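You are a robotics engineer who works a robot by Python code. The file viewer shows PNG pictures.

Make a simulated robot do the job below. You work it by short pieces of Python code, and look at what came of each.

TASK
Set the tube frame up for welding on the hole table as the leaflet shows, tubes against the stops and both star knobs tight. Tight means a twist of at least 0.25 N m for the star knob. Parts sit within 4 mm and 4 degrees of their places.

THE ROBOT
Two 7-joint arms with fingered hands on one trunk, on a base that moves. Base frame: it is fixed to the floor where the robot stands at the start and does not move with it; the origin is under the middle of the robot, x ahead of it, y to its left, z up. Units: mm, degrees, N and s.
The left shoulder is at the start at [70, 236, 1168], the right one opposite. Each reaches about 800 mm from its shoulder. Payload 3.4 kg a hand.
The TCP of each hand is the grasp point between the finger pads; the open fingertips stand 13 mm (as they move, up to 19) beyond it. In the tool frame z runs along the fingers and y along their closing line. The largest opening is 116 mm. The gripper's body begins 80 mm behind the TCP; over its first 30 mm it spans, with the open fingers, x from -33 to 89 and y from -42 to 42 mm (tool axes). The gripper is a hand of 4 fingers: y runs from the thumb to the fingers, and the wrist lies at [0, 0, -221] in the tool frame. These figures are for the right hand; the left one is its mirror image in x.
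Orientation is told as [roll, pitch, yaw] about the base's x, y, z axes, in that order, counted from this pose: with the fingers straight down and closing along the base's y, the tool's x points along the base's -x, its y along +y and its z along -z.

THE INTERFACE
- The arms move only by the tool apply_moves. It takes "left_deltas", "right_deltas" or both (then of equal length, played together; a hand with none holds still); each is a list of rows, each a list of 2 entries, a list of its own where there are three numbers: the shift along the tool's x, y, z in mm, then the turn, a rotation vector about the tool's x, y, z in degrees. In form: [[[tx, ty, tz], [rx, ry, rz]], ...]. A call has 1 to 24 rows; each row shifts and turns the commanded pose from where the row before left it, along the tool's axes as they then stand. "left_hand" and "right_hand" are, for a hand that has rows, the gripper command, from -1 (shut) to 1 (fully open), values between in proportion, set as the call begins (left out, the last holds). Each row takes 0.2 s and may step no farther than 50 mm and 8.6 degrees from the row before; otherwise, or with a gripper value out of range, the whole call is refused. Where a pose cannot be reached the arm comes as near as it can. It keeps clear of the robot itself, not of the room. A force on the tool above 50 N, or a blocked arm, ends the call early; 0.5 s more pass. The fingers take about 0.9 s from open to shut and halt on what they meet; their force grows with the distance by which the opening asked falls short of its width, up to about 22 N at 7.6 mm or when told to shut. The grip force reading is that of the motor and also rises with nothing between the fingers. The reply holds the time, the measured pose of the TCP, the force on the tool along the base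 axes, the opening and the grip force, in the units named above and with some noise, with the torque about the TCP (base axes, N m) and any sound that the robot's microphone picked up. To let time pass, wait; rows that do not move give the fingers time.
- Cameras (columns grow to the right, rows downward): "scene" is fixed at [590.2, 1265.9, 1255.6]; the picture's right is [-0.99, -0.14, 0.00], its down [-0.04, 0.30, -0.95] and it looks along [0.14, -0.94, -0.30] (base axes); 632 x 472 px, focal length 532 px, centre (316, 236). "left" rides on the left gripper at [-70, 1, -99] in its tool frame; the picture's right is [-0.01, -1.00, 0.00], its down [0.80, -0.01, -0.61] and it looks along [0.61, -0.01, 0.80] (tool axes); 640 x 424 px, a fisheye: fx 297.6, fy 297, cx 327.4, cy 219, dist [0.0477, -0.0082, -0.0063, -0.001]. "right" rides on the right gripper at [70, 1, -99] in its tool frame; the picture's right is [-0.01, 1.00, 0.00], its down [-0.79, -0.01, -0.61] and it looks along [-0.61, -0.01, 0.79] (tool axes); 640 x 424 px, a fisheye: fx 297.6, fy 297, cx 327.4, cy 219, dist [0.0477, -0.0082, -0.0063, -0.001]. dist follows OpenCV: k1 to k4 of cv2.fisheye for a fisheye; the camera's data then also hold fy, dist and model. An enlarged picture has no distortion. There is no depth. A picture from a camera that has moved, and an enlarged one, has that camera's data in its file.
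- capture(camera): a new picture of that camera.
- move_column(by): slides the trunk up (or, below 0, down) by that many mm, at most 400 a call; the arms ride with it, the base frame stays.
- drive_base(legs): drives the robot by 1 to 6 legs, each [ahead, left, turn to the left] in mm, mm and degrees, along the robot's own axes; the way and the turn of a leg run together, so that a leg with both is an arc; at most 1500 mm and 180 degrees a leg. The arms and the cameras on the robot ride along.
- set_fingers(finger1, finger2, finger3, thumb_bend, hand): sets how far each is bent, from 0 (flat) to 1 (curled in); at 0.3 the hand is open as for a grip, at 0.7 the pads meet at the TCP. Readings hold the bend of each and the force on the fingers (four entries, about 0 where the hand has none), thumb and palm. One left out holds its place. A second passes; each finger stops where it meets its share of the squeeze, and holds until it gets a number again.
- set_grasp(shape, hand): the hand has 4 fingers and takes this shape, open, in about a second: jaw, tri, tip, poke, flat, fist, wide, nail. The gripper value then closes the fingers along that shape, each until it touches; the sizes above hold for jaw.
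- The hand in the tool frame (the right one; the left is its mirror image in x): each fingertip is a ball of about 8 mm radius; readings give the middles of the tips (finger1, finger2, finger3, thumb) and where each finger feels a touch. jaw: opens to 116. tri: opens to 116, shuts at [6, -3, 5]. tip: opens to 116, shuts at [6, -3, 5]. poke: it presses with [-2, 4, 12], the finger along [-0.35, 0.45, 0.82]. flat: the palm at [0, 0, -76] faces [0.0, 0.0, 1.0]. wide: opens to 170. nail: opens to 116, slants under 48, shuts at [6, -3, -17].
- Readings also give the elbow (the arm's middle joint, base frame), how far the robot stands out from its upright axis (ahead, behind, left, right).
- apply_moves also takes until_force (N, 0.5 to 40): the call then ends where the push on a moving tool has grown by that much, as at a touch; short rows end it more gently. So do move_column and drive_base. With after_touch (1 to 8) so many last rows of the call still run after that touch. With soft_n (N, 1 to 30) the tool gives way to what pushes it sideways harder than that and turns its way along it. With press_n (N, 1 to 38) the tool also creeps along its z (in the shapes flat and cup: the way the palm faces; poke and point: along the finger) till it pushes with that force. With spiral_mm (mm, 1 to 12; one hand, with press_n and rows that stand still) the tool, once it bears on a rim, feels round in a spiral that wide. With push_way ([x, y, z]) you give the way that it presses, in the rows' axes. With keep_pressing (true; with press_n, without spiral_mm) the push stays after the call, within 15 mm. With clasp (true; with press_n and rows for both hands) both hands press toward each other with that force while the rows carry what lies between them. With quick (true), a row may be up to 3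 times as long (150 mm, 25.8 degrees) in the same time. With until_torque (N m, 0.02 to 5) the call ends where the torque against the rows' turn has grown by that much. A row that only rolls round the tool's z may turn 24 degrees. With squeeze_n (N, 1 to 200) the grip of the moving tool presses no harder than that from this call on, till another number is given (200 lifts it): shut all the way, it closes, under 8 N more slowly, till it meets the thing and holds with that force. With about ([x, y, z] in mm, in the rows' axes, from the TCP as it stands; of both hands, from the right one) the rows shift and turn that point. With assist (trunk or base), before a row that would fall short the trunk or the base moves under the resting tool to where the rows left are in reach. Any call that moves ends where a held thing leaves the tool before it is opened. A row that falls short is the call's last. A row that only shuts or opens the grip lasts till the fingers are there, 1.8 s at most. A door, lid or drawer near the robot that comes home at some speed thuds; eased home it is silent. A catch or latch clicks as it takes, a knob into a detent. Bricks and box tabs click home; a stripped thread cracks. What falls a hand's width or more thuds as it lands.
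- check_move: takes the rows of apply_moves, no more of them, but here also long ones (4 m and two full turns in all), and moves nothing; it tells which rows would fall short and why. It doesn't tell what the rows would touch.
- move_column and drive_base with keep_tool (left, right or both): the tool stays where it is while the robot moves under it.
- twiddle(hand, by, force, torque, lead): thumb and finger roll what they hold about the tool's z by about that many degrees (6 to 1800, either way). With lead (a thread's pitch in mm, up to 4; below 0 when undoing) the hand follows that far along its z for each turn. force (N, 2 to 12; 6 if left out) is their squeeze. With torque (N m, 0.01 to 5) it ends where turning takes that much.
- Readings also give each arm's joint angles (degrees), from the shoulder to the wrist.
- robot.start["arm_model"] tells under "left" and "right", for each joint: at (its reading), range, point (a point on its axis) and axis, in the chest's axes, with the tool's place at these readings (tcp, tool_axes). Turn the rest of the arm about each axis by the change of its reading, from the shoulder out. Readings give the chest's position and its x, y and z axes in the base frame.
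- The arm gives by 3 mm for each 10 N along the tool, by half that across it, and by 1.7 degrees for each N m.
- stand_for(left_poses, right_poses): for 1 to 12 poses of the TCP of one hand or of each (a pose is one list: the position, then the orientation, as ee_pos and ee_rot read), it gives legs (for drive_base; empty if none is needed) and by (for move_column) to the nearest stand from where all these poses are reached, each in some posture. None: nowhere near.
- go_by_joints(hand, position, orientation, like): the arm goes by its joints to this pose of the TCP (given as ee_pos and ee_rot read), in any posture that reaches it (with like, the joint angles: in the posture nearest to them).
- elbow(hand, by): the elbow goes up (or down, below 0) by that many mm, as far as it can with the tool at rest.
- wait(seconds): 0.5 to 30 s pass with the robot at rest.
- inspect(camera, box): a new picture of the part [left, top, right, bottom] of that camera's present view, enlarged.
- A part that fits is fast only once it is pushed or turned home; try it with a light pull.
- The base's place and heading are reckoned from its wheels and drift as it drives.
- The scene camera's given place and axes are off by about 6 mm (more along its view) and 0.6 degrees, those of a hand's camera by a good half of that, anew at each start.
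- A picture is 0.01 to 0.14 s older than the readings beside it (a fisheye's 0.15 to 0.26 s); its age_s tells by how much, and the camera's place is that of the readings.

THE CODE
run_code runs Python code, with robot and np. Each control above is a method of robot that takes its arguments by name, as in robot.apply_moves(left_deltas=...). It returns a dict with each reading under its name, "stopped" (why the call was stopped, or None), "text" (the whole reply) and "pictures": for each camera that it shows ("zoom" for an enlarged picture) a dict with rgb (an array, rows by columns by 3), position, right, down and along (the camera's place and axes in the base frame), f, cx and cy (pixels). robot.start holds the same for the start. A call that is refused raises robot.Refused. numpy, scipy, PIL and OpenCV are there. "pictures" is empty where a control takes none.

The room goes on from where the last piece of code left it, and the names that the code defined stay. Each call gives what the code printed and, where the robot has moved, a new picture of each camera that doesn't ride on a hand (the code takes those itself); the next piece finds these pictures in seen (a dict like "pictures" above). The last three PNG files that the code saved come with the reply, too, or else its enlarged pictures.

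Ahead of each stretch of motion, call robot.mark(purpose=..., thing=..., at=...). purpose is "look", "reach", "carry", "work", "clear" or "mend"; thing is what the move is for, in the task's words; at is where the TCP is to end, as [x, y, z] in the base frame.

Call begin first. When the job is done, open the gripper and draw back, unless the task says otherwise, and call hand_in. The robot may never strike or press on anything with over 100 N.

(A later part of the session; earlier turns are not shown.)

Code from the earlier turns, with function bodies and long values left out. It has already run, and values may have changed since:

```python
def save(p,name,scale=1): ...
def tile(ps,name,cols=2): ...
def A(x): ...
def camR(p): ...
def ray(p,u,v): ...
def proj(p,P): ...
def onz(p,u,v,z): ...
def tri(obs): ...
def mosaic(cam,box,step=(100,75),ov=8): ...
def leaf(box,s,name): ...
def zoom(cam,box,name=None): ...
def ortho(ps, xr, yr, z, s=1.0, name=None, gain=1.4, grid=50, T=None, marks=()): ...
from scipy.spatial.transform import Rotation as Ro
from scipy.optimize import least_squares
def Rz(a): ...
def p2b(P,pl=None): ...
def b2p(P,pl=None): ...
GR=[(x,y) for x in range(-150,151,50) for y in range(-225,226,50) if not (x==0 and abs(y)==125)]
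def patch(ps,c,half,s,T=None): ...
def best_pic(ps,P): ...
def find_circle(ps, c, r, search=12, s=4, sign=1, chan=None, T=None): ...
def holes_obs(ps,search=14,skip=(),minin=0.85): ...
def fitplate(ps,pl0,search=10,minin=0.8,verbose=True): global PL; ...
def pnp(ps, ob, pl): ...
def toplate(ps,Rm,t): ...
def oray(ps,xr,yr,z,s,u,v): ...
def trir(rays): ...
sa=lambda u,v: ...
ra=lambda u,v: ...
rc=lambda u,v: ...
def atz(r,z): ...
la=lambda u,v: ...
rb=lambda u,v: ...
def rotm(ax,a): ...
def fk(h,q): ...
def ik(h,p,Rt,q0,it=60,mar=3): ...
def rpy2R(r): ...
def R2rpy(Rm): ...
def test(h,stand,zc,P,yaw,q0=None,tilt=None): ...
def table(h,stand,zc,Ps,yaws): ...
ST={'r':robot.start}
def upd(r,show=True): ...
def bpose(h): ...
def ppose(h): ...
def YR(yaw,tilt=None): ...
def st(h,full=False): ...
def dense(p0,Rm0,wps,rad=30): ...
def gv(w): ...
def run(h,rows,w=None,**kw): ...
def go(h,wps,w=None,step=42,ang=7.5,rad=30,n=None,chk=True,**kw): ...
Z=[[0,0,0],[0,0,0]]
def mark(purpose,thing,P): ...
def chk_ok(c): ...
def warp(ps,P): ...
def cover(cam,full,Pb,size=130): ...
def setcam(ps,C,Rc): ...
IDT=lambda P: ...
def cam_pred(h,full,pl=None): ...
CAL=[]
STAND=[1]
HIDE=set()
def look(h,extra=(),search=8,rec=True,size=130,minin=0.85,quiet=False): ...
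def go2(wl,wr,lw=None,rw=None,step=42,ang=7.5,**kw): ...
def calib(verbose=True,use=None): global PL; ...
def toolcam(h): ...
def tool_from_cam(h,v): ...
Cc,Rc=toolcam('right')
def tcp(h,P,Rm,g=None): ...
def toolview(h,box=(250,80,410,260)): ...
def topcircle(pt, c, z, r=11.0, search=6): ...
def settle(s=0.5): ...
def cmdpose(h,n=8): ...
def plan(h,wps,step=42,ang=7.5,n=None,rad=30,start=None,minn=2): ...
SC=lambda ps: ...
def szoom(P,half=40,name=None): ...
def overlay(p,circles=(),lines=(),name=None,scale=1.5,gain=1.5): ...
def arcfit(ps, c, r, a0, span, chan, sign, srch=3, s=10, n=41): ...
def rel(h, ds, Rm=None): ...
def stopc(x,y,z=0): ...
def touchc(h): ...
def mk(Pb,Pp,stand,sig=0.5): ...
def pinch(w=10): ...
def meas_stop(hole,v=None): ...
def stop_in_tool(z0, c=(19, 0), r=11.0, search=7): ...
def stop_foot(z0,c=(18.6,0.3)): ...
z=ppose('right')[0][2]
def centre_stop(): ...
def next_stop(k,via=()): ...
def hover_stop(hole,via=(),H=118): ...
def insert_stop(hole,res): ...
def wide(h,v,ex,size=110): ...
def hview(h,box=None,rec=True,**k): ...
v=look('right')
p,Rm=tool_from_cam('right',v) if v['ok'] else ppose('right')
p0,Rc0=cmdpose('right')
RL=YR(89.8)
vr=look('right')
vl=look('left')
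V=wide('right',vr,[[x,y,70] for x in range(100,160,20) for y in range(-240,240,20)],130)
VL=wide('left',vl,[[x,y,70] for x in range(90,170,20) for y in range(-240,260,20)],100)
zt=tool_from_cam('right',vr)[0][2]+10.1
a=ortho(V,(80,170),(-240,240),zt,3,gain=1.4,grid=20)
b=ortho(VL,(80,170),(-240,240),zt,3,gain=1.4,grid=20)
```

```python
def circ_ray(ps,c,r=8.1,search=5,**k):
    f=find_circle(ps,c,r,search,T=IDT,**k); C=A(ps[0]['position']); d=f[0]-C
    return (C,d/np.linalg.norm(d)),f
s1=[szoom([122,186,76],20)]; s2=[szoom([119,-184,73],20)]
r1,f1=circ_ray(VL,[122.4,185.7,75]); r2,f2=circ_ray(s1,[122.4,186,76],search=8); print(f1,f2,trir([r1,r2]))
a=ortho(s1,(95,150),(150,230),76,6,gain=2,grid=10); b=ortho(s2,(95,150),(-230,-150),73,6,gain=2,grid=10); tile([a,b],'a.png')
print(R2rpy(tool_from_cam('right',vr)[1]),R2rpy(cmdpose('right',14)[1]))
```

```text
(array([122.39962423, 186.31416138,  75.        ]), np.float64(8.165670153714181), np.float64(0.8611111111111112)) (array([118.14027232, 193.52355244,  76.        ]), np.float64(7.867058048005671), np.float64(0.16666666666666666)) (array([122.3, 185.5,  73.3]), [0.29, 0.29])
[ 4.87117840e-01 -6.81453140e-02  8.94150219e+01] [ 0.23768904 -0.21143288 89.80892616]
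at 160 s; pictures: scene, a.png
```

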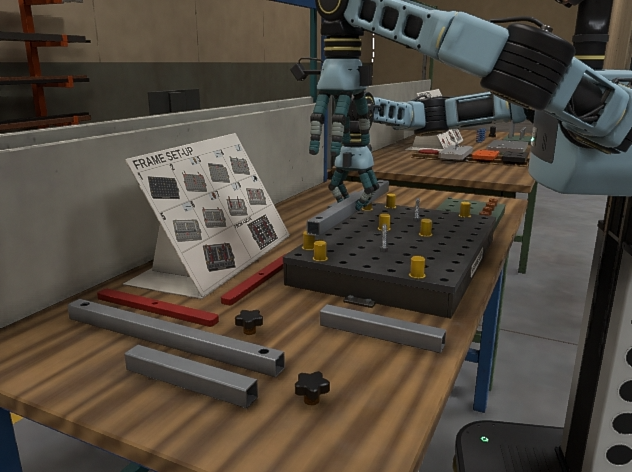

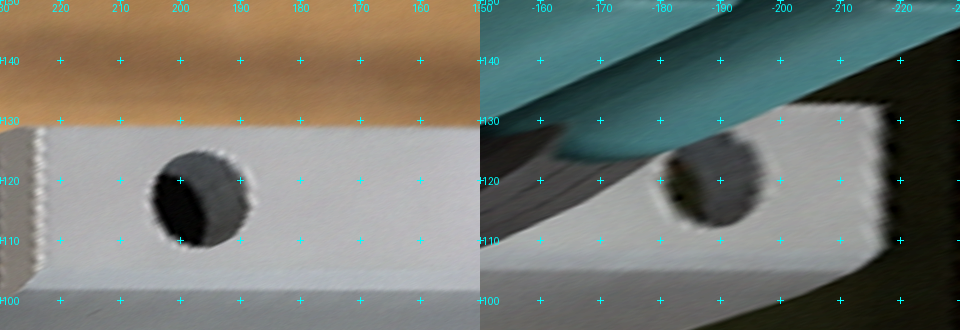

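```python
def relr(h,items):
    Rm=ppose(h)[1]; return [[(Rm.T@A(d)).round(3).tolist(),(Rm.T@A(w)).round(3).tolist()] for d,w in items]
O=[0,0,0]
mark('carry','first long tube',[122,0,20])
r=run('right',relr('right',[([0.7,-0.2,-3],[0,0,0.45])]+[([0,0,-3],O)]*4+[([0,0,-4.6],O)]*5+[([0,0,-2],O)]*2+[([0,0,-1.2],O)]*5),until_force=6); st('right')
settle(); st('right')
vl=look('left',rec=False); VL=wide('left',vl,[[x,y,30] for x in range(90,170,20) for y in range(-240,260,20)],100)
ortho(VL,(80,170),(-240,240),30,3,'a.png',gain=1.4,grid=20); szoom([121,0,20],60,'b.png');
```

```text
STOPPED: stopped in row 17 (right hand): the force on the tool changed by as much as was asked; the commanded pose now lies on the row's line, as far along as the tool got
t=164.0 right: plate pos [122.4   2.3  21.7] rpy [ 0.5  0.  89.9] F [-0.2  0.  -5.4] T [ 0.03 -0.02  0.04] w 26.0 g 22.1 ff [20.0, 20.1, 20.9, 0.0, 19.7, 0.1] q [74, 13, -76, 74, -108, 95, 75]
t=164.5 right: plate pos [122.2   2.1  21.7] rpy [ 0.6  0.  89.9] F [-0.3  0.1 -7. ] T [ 0.06 -0.06  0.01] w 26.0 g 22.7 ff [20.0, 20.2, 20.9, 0.1, 19.6, 0.1] q [74, 13, -76, 74, -108, 95, 75]
look left: 33 holes rms 0.03 cam [ 97.3 305.2 350.1] vs pred [-0.14 -0.13 -0.47] rot [-0.02 -0.05 -0.02]
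at 164 s; pictures: scene, a.png, b.png
```

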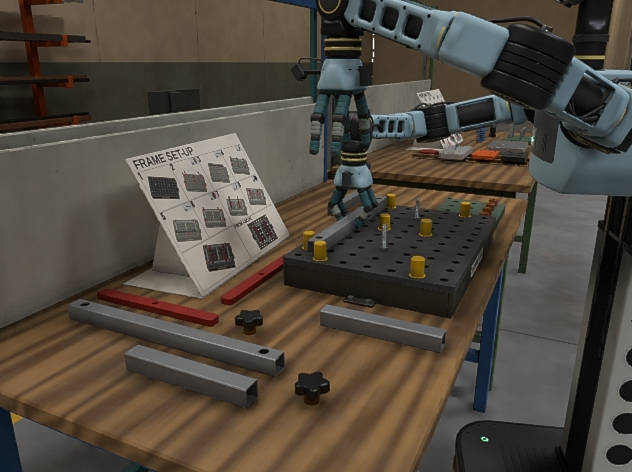

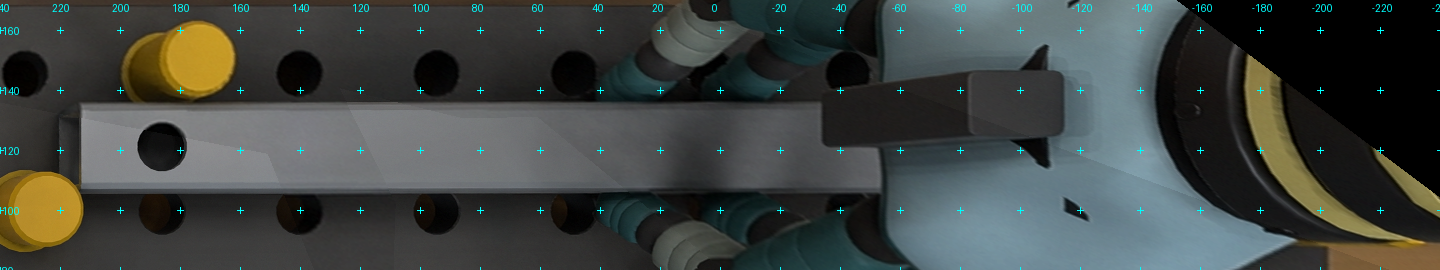

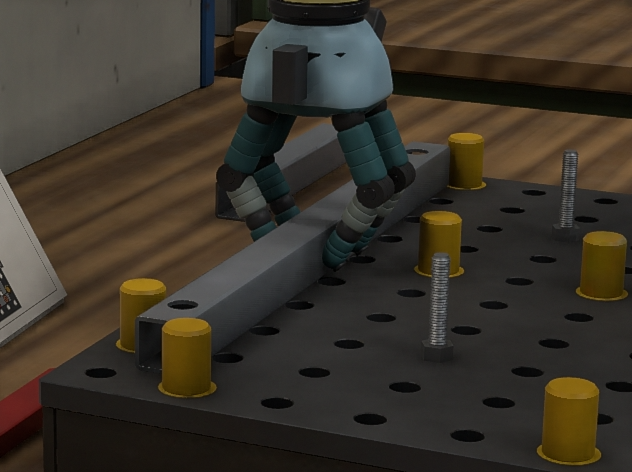

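```python
mark('work','first long tube against the far stops',[123,1,20])
r=run('right',rel('right',[[0.8,-0.6,-0.2],[0.7,-0.4,-0.3],[0.6,0,-0.8],[0,0,-0.6],O,O])); st('right')
settle(); st('right')
vl=look('left',rec=False); VL=wide('left',vl,[[x,y,30] for x in range(90,170,20) for y in range(-240,260,20)],100)
print(circ_ray(VL,[122,185,30])[1])
ortho(VL,(80,170),(-240,240),30,3,'a.png',gain=1.4,grid=20);
```

```text
t=165.8 right: plate pos [122.    0.5  21.5] rpy [ 0.5  0.  89.9] F [ 0.4  0.5 -4.9] T [-0.02 -0.05  0.04] w 26.0 g 22.3 ff [20.3, 20.4, 20.8, 0.0, 19.8, 0.1] q [74, 13, -76, 74, -108, 95, 75]
t=166.3 right: plate pos [122.    0.5  21.5] rpy [ 0.5  0.  89.9] F [ 0.7  1.7 -3.8] T [-0.02 -0.07  0.  ] w 26.0 g 21.4 ff [20.1, 20.2, 21.2, 0.1, 19.9, 0.0] q [74, 13, -76, 74, -108, 95, 75]
look left: 35 holes rms 0.04 cam [ 97.3 305.3 350.3] vs pred [-0.17 -0.09 -0.34] rot [-0.02 -0.06 -0.03]
(array([122.20271598, 185.26106765,  30.        ]), np.float64(8.166206882586577), np.float64(0.7777777777777778))
at 166 s; pictures: scene, a.png
```

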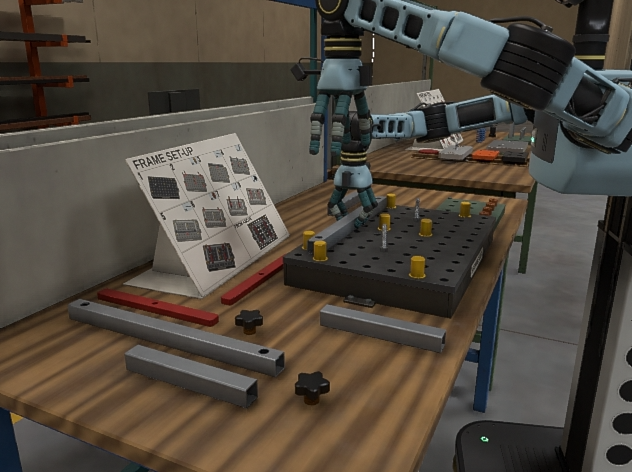

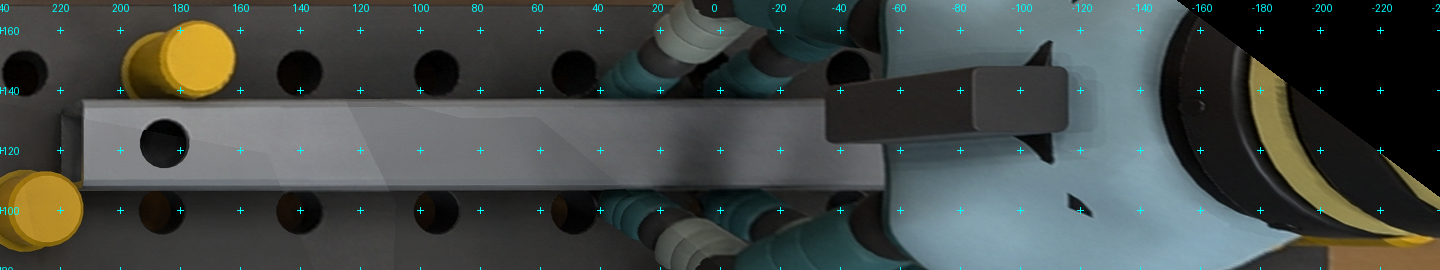

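```python
r=run('right',rel('right',[[0.7,0,-0.4],[0.6,0,-0.3],O,O])); st('right')
mark('clear','first long tube',[122,0,80]); run('right',[Z],w=46); st('right')
mark('reach','first short tube',[297.3,-380.6,-43])
p0=cmdpose('right',14)[0]
go('right',[(p0+[0,0,62],YR(90),30),([285,-360,85],YR(90),50),([297.5,-380.6,0],YR(90),5),([297.5,-380.6,-43],YR(90))])
settle(0.6); st('right')
vl=look('left',rec=False); VL=wide('left',vl,[[x,y,30] for x in range(90,170,20) for y in range(-240,260,20)],100)
print(circ_ray(VL,[122,185,30])[1],circ_ray(VL,[122,-185,30])[1])
ortho(VL,(80,170),(-240,240),30,3,'a.png',gain=1.4,grid=20);
pt=toolview('right',(200,20,460,300)); ortho(pt,(-60,70),(-50,50),-9,5,'b.png',grid=10);
```

```text
t=167.2 right: plate pos [122.5   0.3  21.4] rpy [ 0.5  0.  89.9] F [-3.8  1.4 -1.1] T [ 0.   -0.01 -0.02] w 26.0 g 22.2 ff [21.8, 21.7, 21.1, 0.0, 19.5, 0.0] q [74, 13, -76, 74, -107, 95, 75]
t=169.6 right: plate pos [ 1.23e+02 -1.00e-01  2.24e+01] rpy [ 0.6  0.  89.9] F [-0.4  0.2 -0.2] T [-0.03  0.02  0.02] w 46.6 g 0.0 ff [0.0, 0.0, 0.1, 0.0, 0.0, 0.0] q [74, 13, -76, 74, -107, 95, 75]
t=173.2 right: plate pos [ 295.5 -384.2  -41.2] rpy [ 0.1 -0.1 89.9] F [-4.6  0.2  2.1] T [0.05 0.07 0.01] w 49.0 g 0.1 ff [2.1, 2.5, 0.0, 0.0, 0.0, 0.0] q [69, 44, -70, 45, -104, 83, 15]
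t=173.8 right: plate pos [ 296.  -383.7  -41.6] rpy [ 0.   0.  89.9] F [-1.3 -0.7 -0.3] T [0.02 0.05 0.  ] w 47.3 g 0.1 ff [0.5, 1.0, 0.0, 0.1, 0.1, 0.1] q [69, 44, -70, 45, -104, 83, 15]
look left: 39 holes rms 0.08 cam [ 97.  303.7 351. ] vs pred [-1.4  -0.88  0.04] rot [ 0.09 -0.04 -0.06]
(array([123.02133104, 184.79967575,  30.        ]), np.float64(8.222108905414377), np.float64(0.8472222222222222)) (array([ 123.1274139, -185.5874832,   30.       ]), np.float64(8.011680379576822), np.float64(1.0))
at 174 s; pictures: scene, a.png, b.png
```

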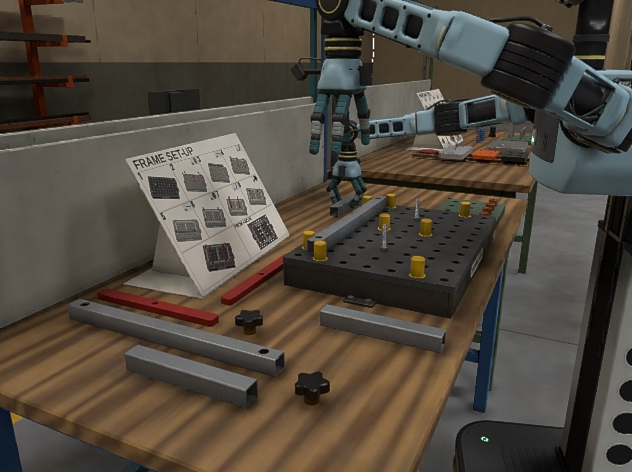

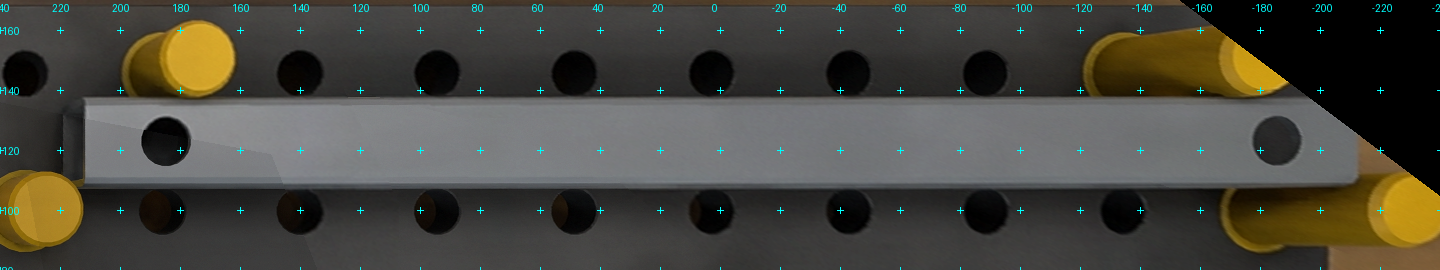

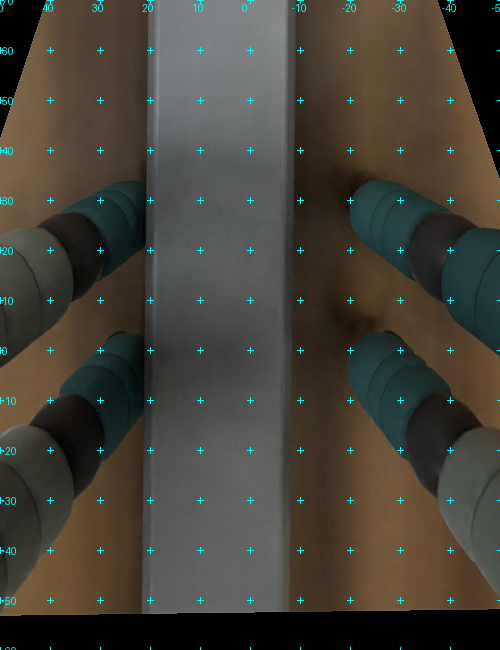

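```python
zs=szoom([295,-380,-30],32,'a.png')
cs=[((297.3+s*15,-274.3,-33.6),(297.3+s*15,-487,-33.6)) for s in (-1,1)]+[((282.3,-274.3,-33.6),(312.3,-274.3,-33.6)),((282.3,-274.3,-63.6),(282.3,-487,-63.6))]
p,Rm=ppose('right'); tips=p+A(ST['r']['right_fingertips'])@Rm.T; print(tips.round(1))
overlay(zs,[(t,8) for t in tips],cs,'a.png',scale=2,gain=1.8)
full=robot.capture(camera='right')['pictures']['right']; save(full,'b.png',1.3)
C,Rc=cam_pred('right',full); V=wide('right',dict(C=C,Rc=Rc),[[x,y,-34] for x in range(160,340,20) for y in range(-480,-160,20)],130)
ortho(V,(140,340),(-480,-160),-33.6,3,'c.png',gain=1.4,grid=20);
```

```text
[[ 263.9 -402.4  -46.9]
 [ 264.  -364.7  -46.4]
 [ 327.6 -364.9  -45.4]
 [ 327.4 -403.   -45.5]]
at 174 s; pictures: a.png, b.png, c.png
```

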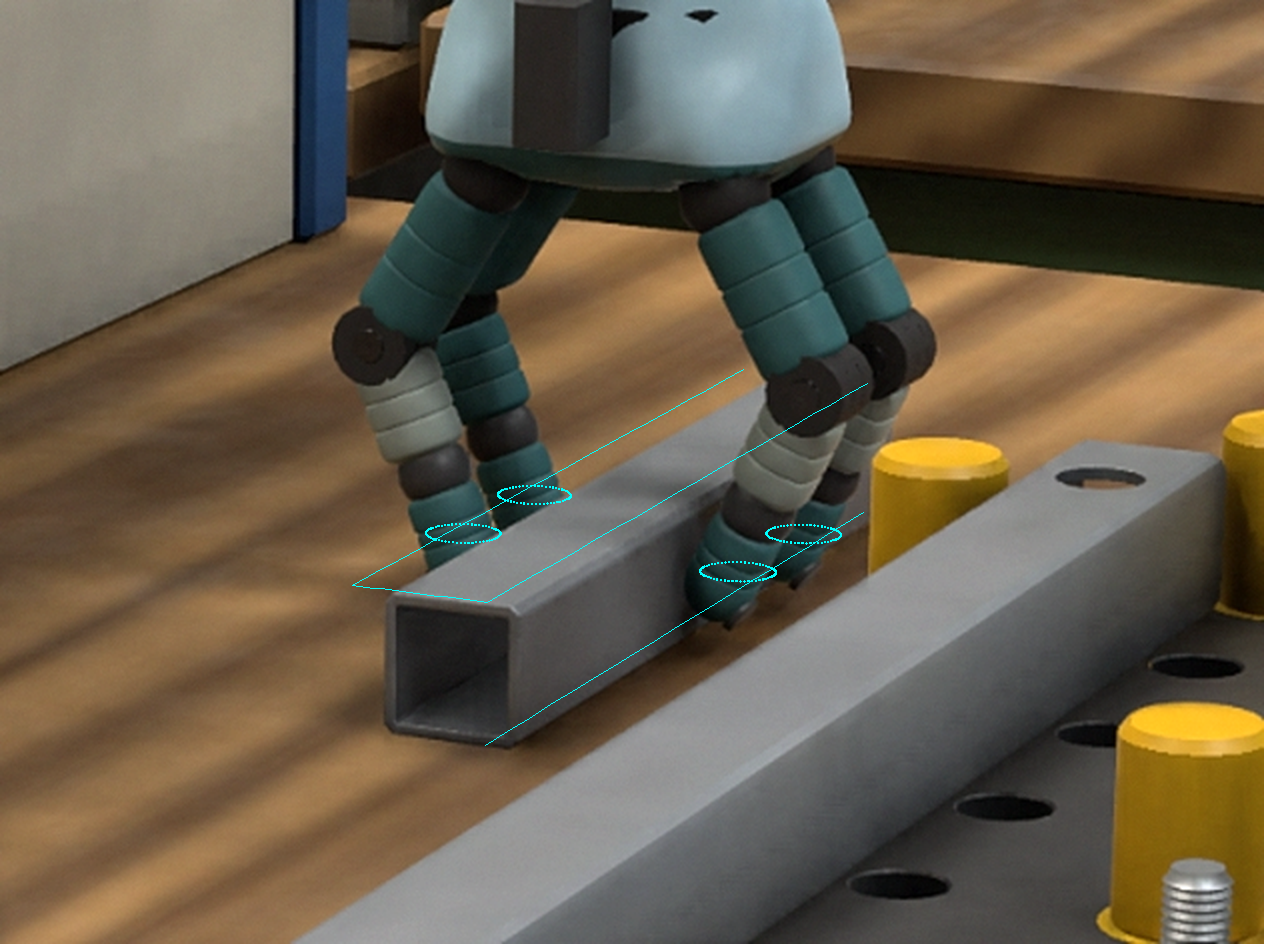

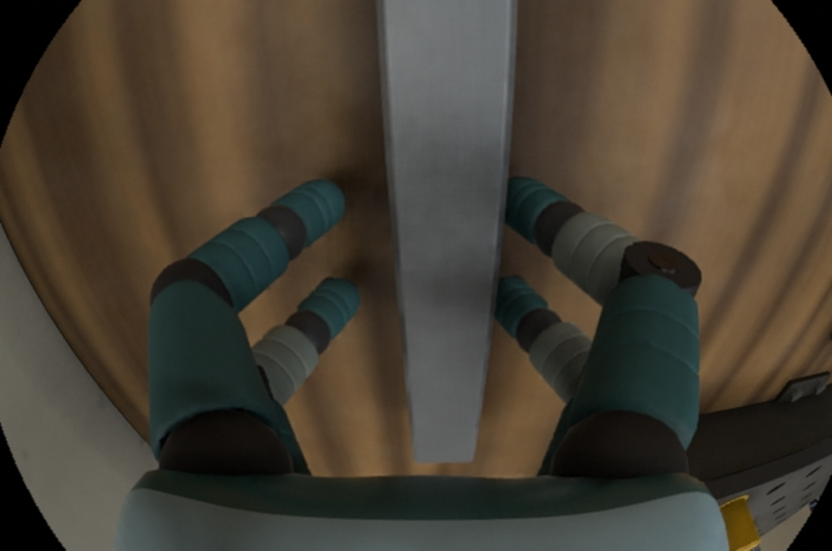

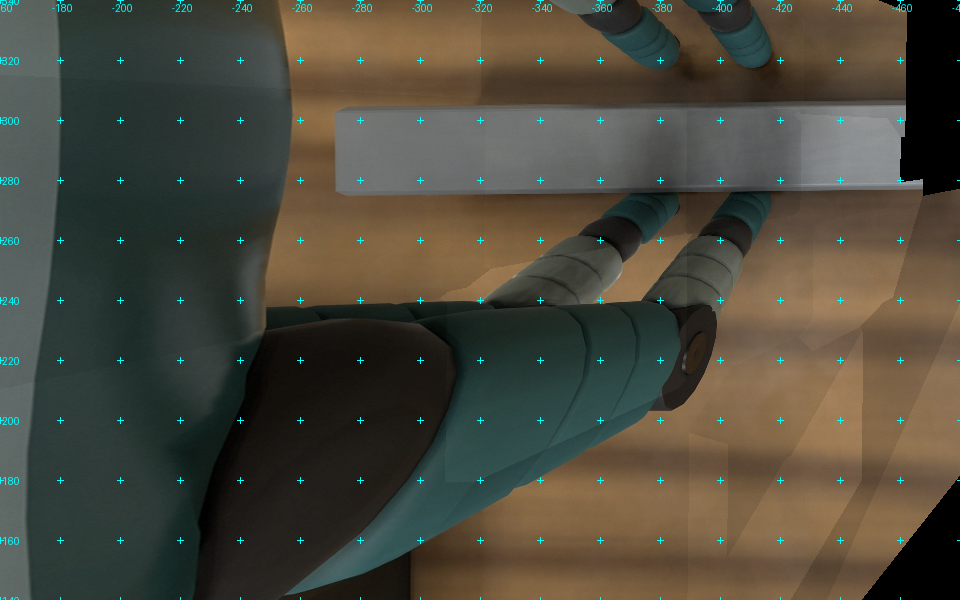

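```python
run('right',relr('right',[([-3,3,-0.3],[0,0,0.4]),([-2.2,2.4,-0.3],[0,0,0.3])])); settle(); st('right')
run('right',[Z],w=0); st('right',True); print(ST['r']['right_touch'])
def tube_in_tool(h,ztop,xr=(-125,90),name=None):
    Cc,Rc=toolcam(h); ps=setcam([zoom(h,[250,y0,410,y0+160]) for y0 in (0,120,240)],Cc,Rc)
    if name: ortho(ps,xr,(-35,35),ztop,4,name,grid=10,gain=1.4)
    return ps
ps=tube_in_tool('right',-9,name='a.png')
```

```text
t=176.3 right: plate pos [ 290.4 -376.3  -41.9] rpy [ 0.  -0.1 90.5] F [-0.6 -0.3  0. ] T [-0.02  0.04  0.03] w 46.4 g 0.0 ff [0.0, 0.0, 0.0, 0.1, 0.0, 0.1] q [68, 46, -70, 49, -104, 83, 18]
t=177.7 right: plate pos [ 290.8 -376.3  -42.3] rpy [ 0.  -0.1 90.4] F [1.4 0.5 0.3] T [-0.01  0.05  0.02] w 27.2 g 21.8 ff [14.6, 13.8, 14.0, 0.0, 15.2, 0.0] q [68, 46, -70, 49, -104, 83, 18]
  tips [[19.7, 20.3, 4.8], [-18.6, 19.0, 3.7], [-19.0, -21.1, 4.0], [18.2, -21.3, 3.5]] bend [0.62, 0.62, 0.61, 0.6] chest [166.7, 73.5, 1174.3]
[[18.8, 13.6, 4.7], [-18.8, 13.6, 4.4], [-18.6, -16.0, 4.2], [19.2, -15.7, 3.4]]
at 178 s; pictures: scene, a.png
```

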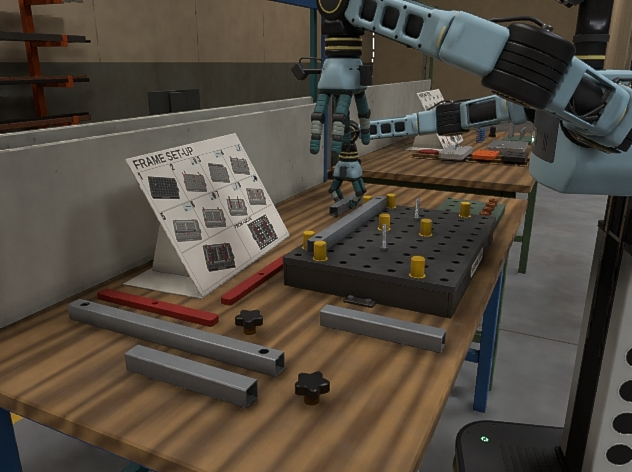

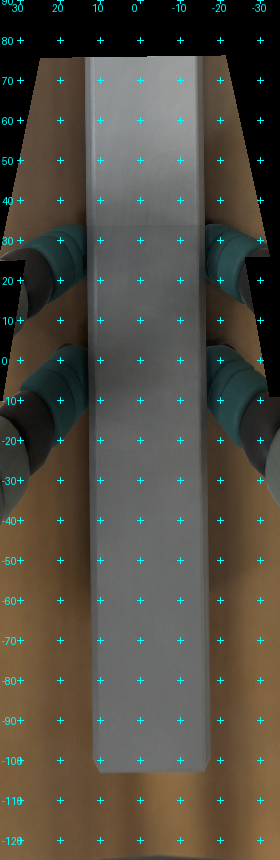

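```python
mark('carry','first short tube',[-2,-198,21])
p0,Rc0=cmdpose('right',14); RT=YR(179.6)
go('right',[(p0+[0,0,60],Rc0,30),(p0+[-30,15,140],YR(100),50),([0,-200,98],RT,25),([-5,-196.5,64],RT)],step=34,ang=7)
settle(1.0); st('right')
vr=look('right'); vl=look('left')
p,Rm=tool_from_cam('right',vr); zt=p[2]+8.7; print(p,R2rpy(Rm),zt)
V=wide('right',vr,[[x,y,zt] for x in range(-140,140,20) for y in (-220,-200,-180)],130)
VL=wide('left',vl,[[x,y,zt] for x in range(-140,140,20) for y in (-220,-200,-180)],100)
a=ortho(V,(-130,130),(-240,-160),zt,4,gain=1.4,grid=10); b=ortho(VL,(-130,130),(-240,-160),zt,4,gain=1.4,grid=10)
tile([a,b],'a.png',2)
```

```text
t=182.0 right: plate pos [  -6.3 -197.6   62. ] rpy [1.000e-01 2.000e-01 1.795e+02] F [ 0.2  0.1 -5.3] T [ 0.    0.03 -0.02] w 27.5 g 22.2 ff [19.5, 19.5, 18.9, 0.1, 20.1, 0.0] q [70, 60, -71, 136, -97, 98, 1]
t=183.0 right: plate pos [  -6.3 -197.5   62.1] rpy [  0.    0.2 179.5] F [-0.3  0.2 -3.7] T [-0.02 -0.01  0.01] w 27.5 g 21.4 ff [19.4, 19.5, 18.9, 0.0, 20.0, 0.1] q [70, 60, -71, 136, -97, 98, 1]
look right: 10 holes rms 0.04 cam [  60.8 -200.1  159.5] vs pred [-1.09 -1.51 -0.98] rot [-0.19  0.05  0.03]
look left: 39 holes rms 0.03 cam [ 97.5 303.8 350.7] vs pred [ 0.2  -0.31 -1.23] rot [ 0.   -0.02 -0.01]
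[  -7.49341337 -198.9918291    61.72488682] [2.12087958e-01 1.29845566e-01 1.79583064e+02] 70.42488681743731
at 183 s; pictures: scene, a.png
```

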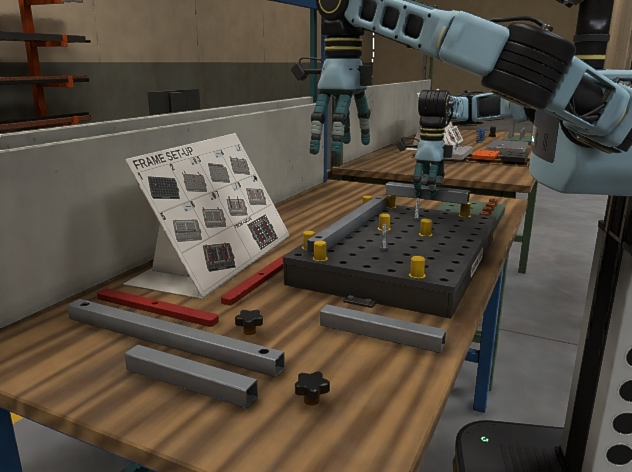

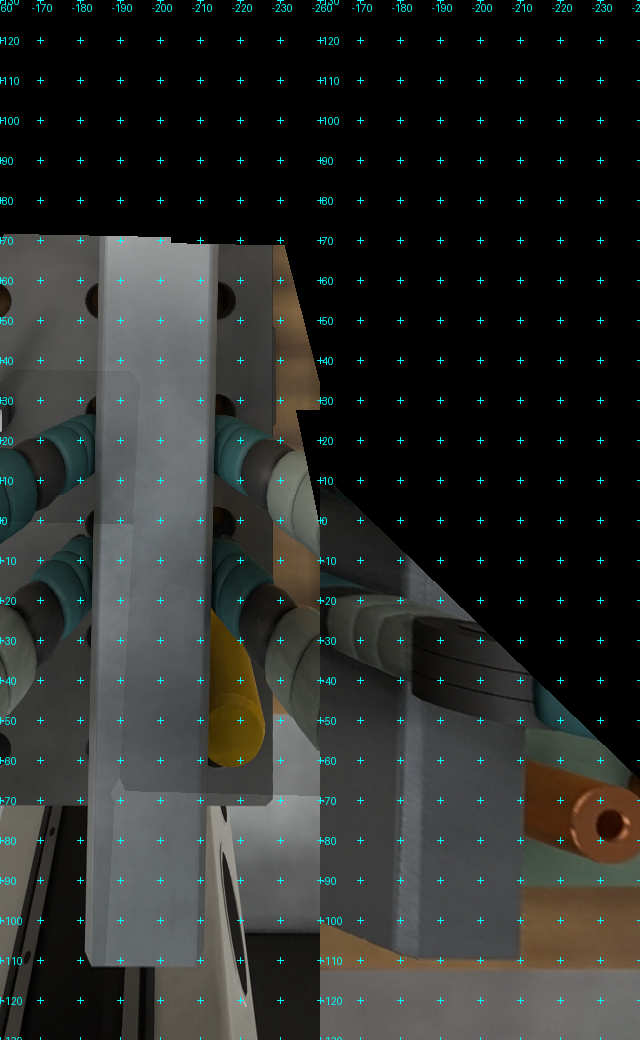

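```python
def lower(h,d,yaw,H,uf=3.5):
    # H: height of the part's underside over its seat
    n=max(1,int(np.ceil((H-12-5)/4.6))); s=(H-12-5)/n
    return run(h,relr(h,[([d[0]*.7,d[1]*.7,-2],[0,0,yaw*.7]),([d[0]*.3,d[1]*.3,-3],[0,0,yaw*.3]),([0,0,-3.5],O),([0,0,-3.5],O)]+[([0,0,-s],O)]*n+[([0,0,-2],O)]*1+[([0,0,-1.2],O)]*5),until_force=uf)
lower('right',[2.2,3.0],1.15,40.4); settle(); st('right')
vr=look('right',minin=0.8); p,Rm=tool_from_cam('right',vr); print(p,R2rpy(Rm))
V=wide('right',vr,[[x,y,30] for x in range(-140,140,20) for y in (-220,-200,-180)],130)
ortho(V,(-130,130),(-250,-150),30,4,'a.png',gain=1.4,grid=10); szoom([0,-198,20],55,'b.png');
```

```text
STOPPED: stopped in row 16 (right hand): the force on the tool changed by as much as was asked; the commanded pose now lies on the row's line, as far along as the tool got
t=187.6 right: plate pos [  -3.1 -193.7   21.4] rpy [ 2.000e-01 -1.000e-01 -1.793e+02] F [ 0.1  0.1 -4.9] T [0.01 0.02 0.02] w 27.4 g 22.0 ff [20.1, 19.4, 19.2, 0.0, 20.3, 0.0] q [65, 59, -75, 134, -104, 94, -1]
look right: 9 holes rms 0.10 cam [  63.3 -195.3  118.2] vs pred [-1.12 -1.2  -0.58] rot [-0.03 -0.06 -0.06]
[  -4.87102494 -195.16190299   20.56847199] [ 1.49545561e-01  5.60374864e-02 -1.79466195e+02]
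at 188 s; pictures: scene, a.png, b.png
```

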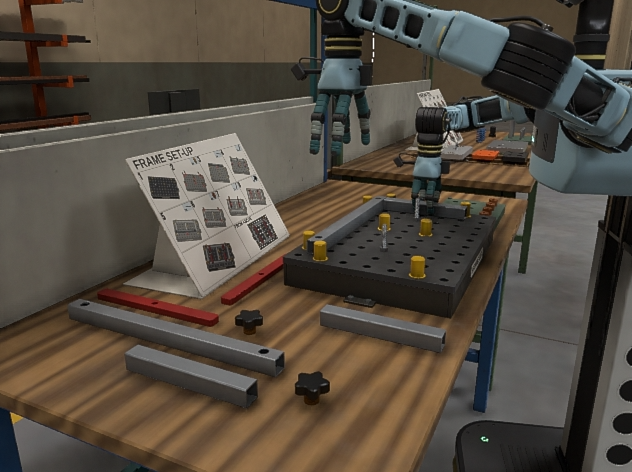

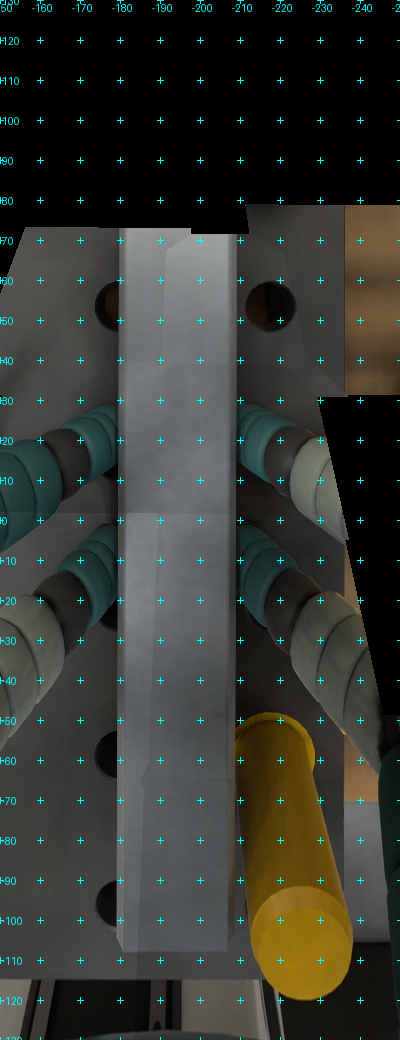

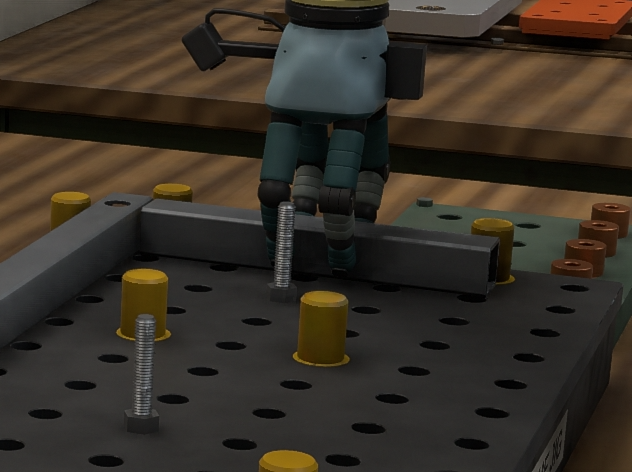

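```python
mark('work','first short tube against the stops',[-1,-199,20])
r=run('right',rel('right',[[0.8,-1.6,-0.2],[0.8,-1.5,-0.3],[0.7,-0.9,-0.4],[0.7,-0.5,-0.4],[0.5,0,-0.3],O,O])); st('right')
settle(); st('right')
vr=look('right',minin=0.8,rec=False)
V=wide('right',vr,[[x,y,30] for x in range(-140,140,20) for y in (-220,-200,-180)],130)
ortho(V,(-130,130),(-250,-150),30,4,'a.png',gain=1.4,grid=10); szoom([100,-198,20],22,'b.png');
```

```text
t=189.1 right: plate pos [  -1.9 -197.5   20.6] rpy [   0.2    0.  -179.2] F [-1.5  1.8  0.2] T [0.   0.   0.05] w 27.5 g 22.2 ff [19.9, 19.4, 19.9, 0.0, 21.7, 0.0] q [65, 60, -75, 134, -104, 93, -2]
t=189.6 right: plate pos [  -1.9 -197.5   20.6] rpy [   0.2    0.  -179.3] F [0.  1.7 0.3] T [-0.    0.04  0.05] w 27.5 g 22.0 ff [20.1, 19.5, 19.8, 0.0, 21.7, 0.1] q [65, 60, -75, 134, -104, 93, -2]
look right: 9 holes rms 0.09 cam [  65.1 -198.5  117.9] vs pred [-0.59 -1.71 -0.96] rot [-0.06 -0.02 -0.14]
at 190 s; pictures: scene, a.png, b.png
```

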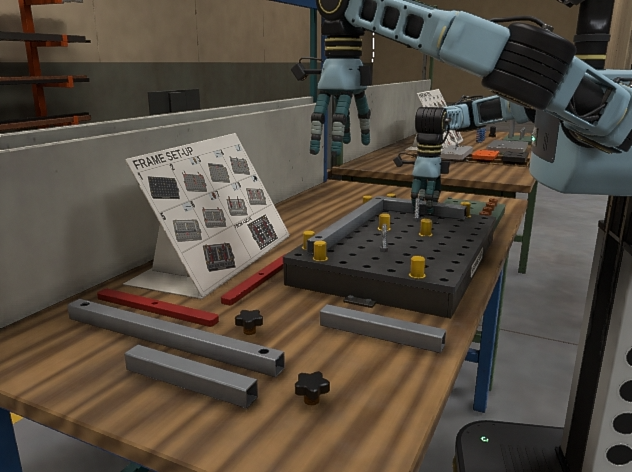

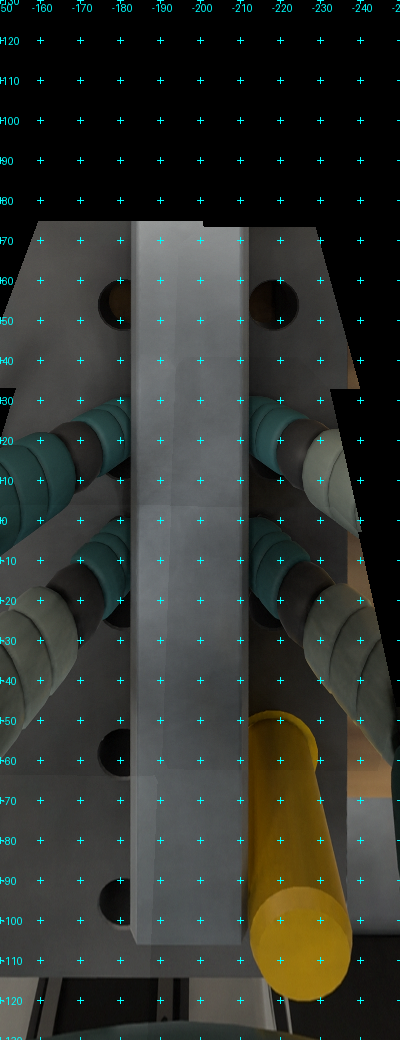

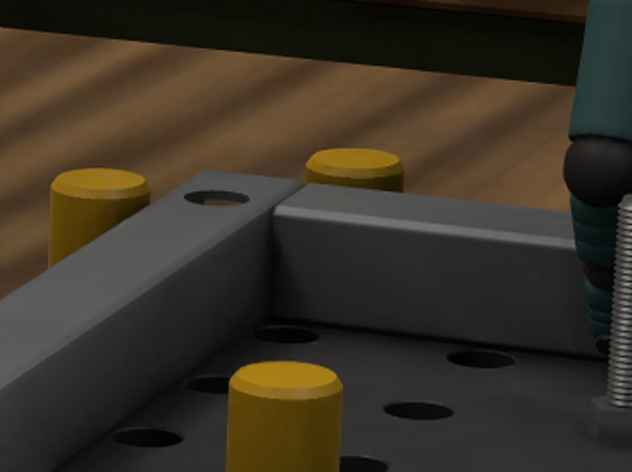

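```python
r=run('right',rel('right',[[1.0,-0.9,0],[1.0,-0.7,0],O,O])); st('right')
settle(); st('right')
vr=look('right',minin=0.8,rec=False)
V=wide('right',vr,[[x,y,30] for x in range(-140,140,20) for y in (-220,-200,-180)],130)
ortho(V,(-130,80),(-250,-150),30,4,'a.png',gain=1.4,grid=10);
```

```text
t=190.5 right: plate pos [  -0.5 -197.8   21.3] rpy [ 1.000e-01 -1.000e-01 -1.792e+02] F [-4.8  3.2  1.1] T [0.05 0.03 0.06] w 27.8 g 22.4 ff [19.8, 20.3, 20.6, 0.0, 22.2, 0.1] q [65, 60, -75, 133, -104, 93, -3]
t=191.0 right: plate pos [  -0.4 -197.9   21.3] rpy [ 1.000e-01 -1.000e-01 -1.792e+02] F [-4.6  2.9  1.1] T [0.05 0.1  0.03] w 27.8 g 21.5 ff [19.8, 20.2, 20.5, 0.0, 22.2, 0.0] q [65, 60, -75, 133, -104, 93, -3]
look right: 8 holes rms 0.12 cam [  65.8 -199.4  117.7] vs pred [-0.25 -0.46 -0.79] rot [-0.03 -0.   -0.1 ]
at 191 s; pictures: scene, a.png
```

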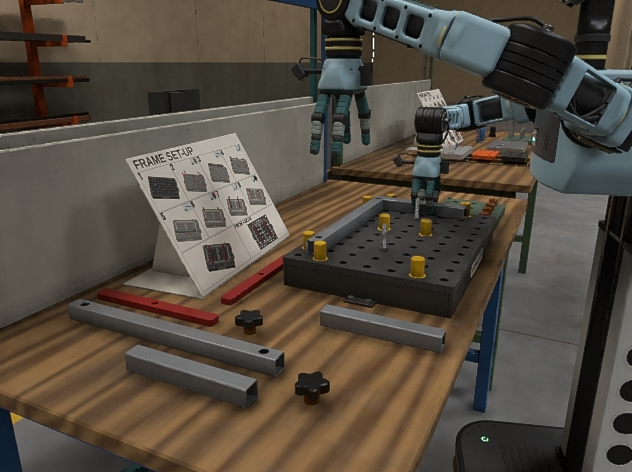

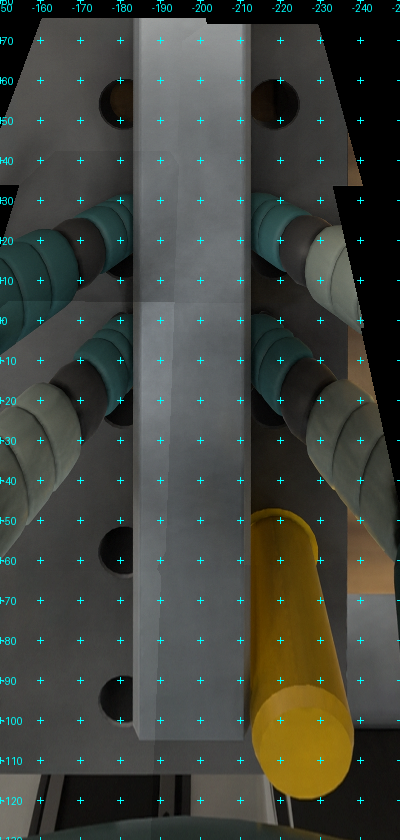

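```python
mark('clear','first short tube',[0,-198,100]); run('right',[Z],w=46)
mark('reach','second short tube',[-77.6,361.3,-42])
p0,Rc0=cmdpose('right')
go2([([-77.6,361.3,70],YR(0),40),([-77.6,361.3,5],YR(0))],[(p0+[0,0,50],Rc0,10),(p0+[0,0,115],Rc0,50),([50,-451,140],YR(206))],lw=50,step=36)
settle(0.8); st('left',True)
vl=look('left'); 
Cc,Rc=toolcam('left'); ps=setcam([zoom('left',[210,y0,450,y0+200]) for y0 in (0,120)],Cc,Rc); tips=A(ST['r']['left_fingertips'])
a=ortho(ps,(-70,70),(-50,50),8.5,6,grid=10,marks=[(t[0],t[1],8) for t in tips]); z=ppose('left')[0][2]
b=ortho(ps,(-70,130),(-50,50),z+33.6,4.2,grid=10); tile([a,b],'a.png'); print(Cc)
```

```text
t=196.2 left: plate pos [-79.8 362.1   3.4] rpy [0.1 0.1 0.1] F [-0.7 -0.2  0.1] T [0.01 0.01 0.  ] w 49.3 g 0.1 ff [0.1, 0.0, 0.0, 0.0, 0.1, 0.0] q [93, 78, -104, 107, -93, 79, -78]
t=196.2 right: plate pos [  47.7 -450.9  140.6] rpy [   0.2    0.3 -154.3] F [-0.2 -0.6 -0.6] T [ 0.02 -0.03  0.01] w 47.0 g 0.0 ff [0.0, 0.0, 0.0, 0.0, 0.1, 0.0] q [73, 106, -61, 124, -79, 97, -80]
t=197.0 left: plate pos [-80.  362.2   3.5] rpy [0.1 0.1 0.1] F [ 0.5 -0.2  0. ] T [-0.01 -0.02  0.02] w 49.3 g 0.0 ff [0.0, 0.0, 0.0, 0.0, 0.1, 0.0] q [93, 78, -104, 107, -93, 79, -78]
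  tips [[-19.2, 33.5, 4.9], [18.9, 32.8, 5.1], [19.4, -33.4, 4.6], [-19.5, -33.6, 5.7]] bend [0.53, 0.53, 0.53, 0.53] chest [164.1, 74.1, 1168.3]
Traceback (most recent call last):
  File "code57", line 7, in <module>
    vl=look('left');
  File "code16", line 61, in look
    rms=np.sqrt((f.fun[:-6]**2).mean())
                 ^^^^^
AttributeError: 'NoneType' object has no attribute 'fun'
at 197 s; pictures: scene, 1347_zoom.png, 1348_zoom.png, 1349_zoom.png
```

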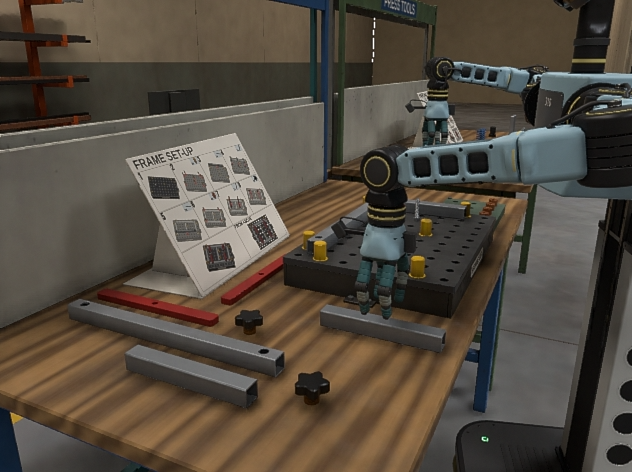

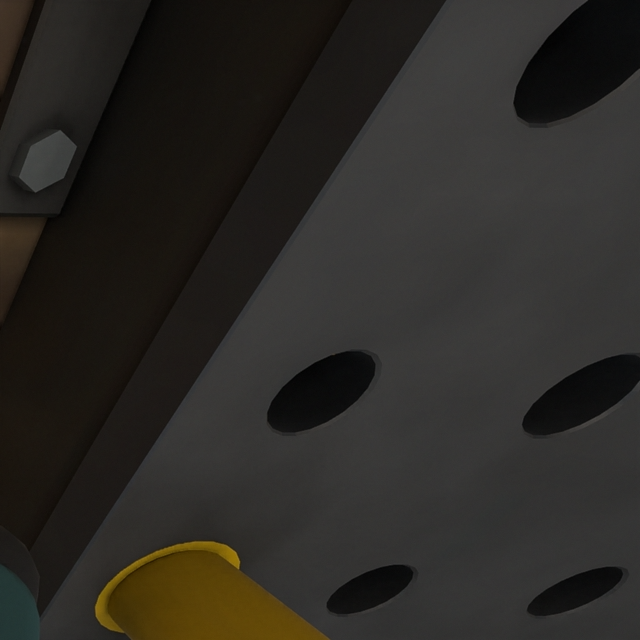

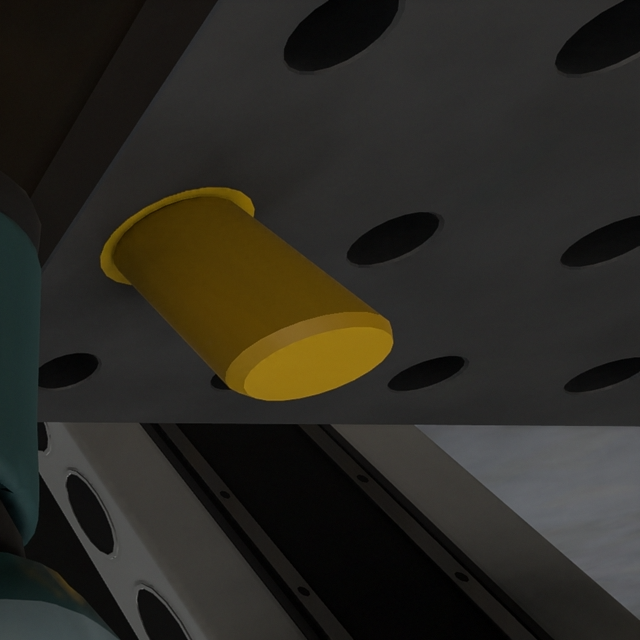

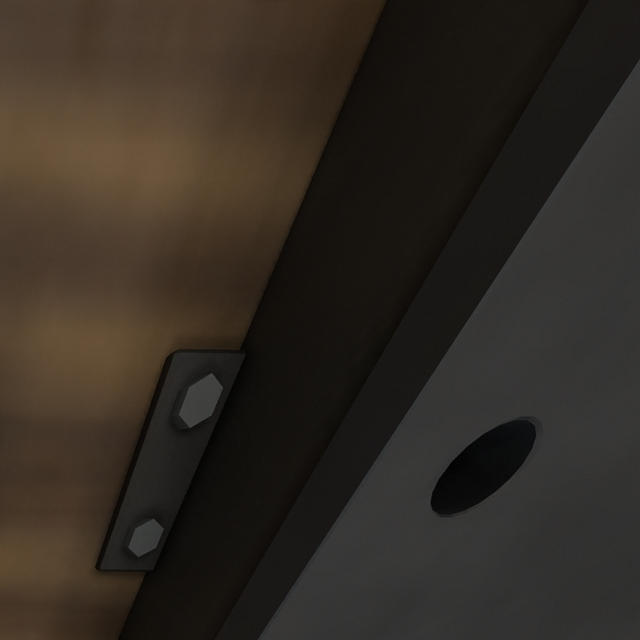

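```python
def look(h,extra=(),search=7,rec=True,size=130,minin=0.85,quiet=False,minh=5):
    full=robot.capture(camera=h)['pictures'][h]
    pts=[[x,y,0] for x,y in GR]+[list(e) for e in extra]
    ps=cover(h,full,p2b(pts),size)
    C,Rc=cam_pred(h,full); Cp,Rp=C,Rc; cur=setcam(ps,C,Rc); ok=False; fit=None; G=[]
    for sr in (search,2):
        Gs=[];B=[]
        for g in GR:
            if g in HIDE or not ps: continue
            d=A([g[0],g[1],0])-C
            if -d[2]/np.linalg.norm(d)<0.28: continue
            f=find_circle(cur,[g[0],g[1],0],8.1,sr,T=IDT)
            if f is None or f[2]<minin or abs(f[1]-8.1)>0.5: continue
            Gs.append([g[0],g[1],0]); B.append(f[0])
        if len(Gs)<minh: break
        G=A(Gs); e=(A(B)-C)@Rc; e/=np.linalg.norm(e,axis=1)[:,None]
        def res(q):
            C2=C+q[3:]; R2=Rc@Ro.from_rotvec(q[:3],degrees=True).as_matrix()
            d=(G-C2)@R2; d/=np.linalg.norm(d,axis=1)[:,None]
            return np.r_[((d-e)*300).ravel(),Ro.from_matrix(R2@Rp.T).as_rotvec(degrees=True)*0.5,(C2-Cp)*0.02]
        fit=least_squares(res,np.zeros(6),loss='soft_l1',f_scale=0.1)
        C=C+fit.x[3:]; Rc=Rc@Ro.from_rotvec(fit.x[:3],degrees=True).as_matrix(); cur=setcam(ps,C,Rc); ok=True
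    if ok:
        rms=np.sqrt((fit.fun[:-6]**2).mean())
        if not quiet: print(f'look {h}: {len(G)} holes rms {rms:.2f} cam {C.round(1)} vs pred {(C-Cp).round(2)} rot {Ro.from_matrix(Rc@Rp.T).as_rotvec(degrees=True).round(2)}')
        if rec and len(G)>=8: CAL.append(dict(h=h,stand=STAND[0],Cb=A(full['position']),Rb=camR(full),C=C,Rc=Rc,G=G,e=e,tool=bpose(h)))
    else: print('look: too few holes',len(Gs))
    return dict(ps=cur,full=setcam([full],C,Rc)[0],C=C,Rc=Rc,ok=ok,pred=setcam(ps,Cp,Rp))
vl=look('left',minin=0.7); 
Cc,Rc=toolcam('left'); ps=setcam([zoom('left',[210,y0,450,y0+200]) for y0 in (0,120)],Cc,Rc); tips=A(ST['r']['left_fingertips'])
a=ortho(ps,(-70,70),(-50,50),8.5,6,grid=10,marks=[(t[0],t[1],8) for t in tips]); z=ppose('left')[0][2]
b=ortho(ps,(-70,130),(-50,50),z+33.6,4.2,grid=10); tile([a,b],'a.png'); print(Cc,toolcam('right')[0])
```

```text
look left: 7 holes rms 0.05 cam [ -5.4 360.5 103.5] vs pred [-0.01  0.38  0.51] rot [ 0.01 -0.07  0.07]
[-73.65947851  -1.39921791 -99.9859763 ] [ 68.29772378   1.05045279 -97.57534936]
at 197 s; pictures: a.png
```

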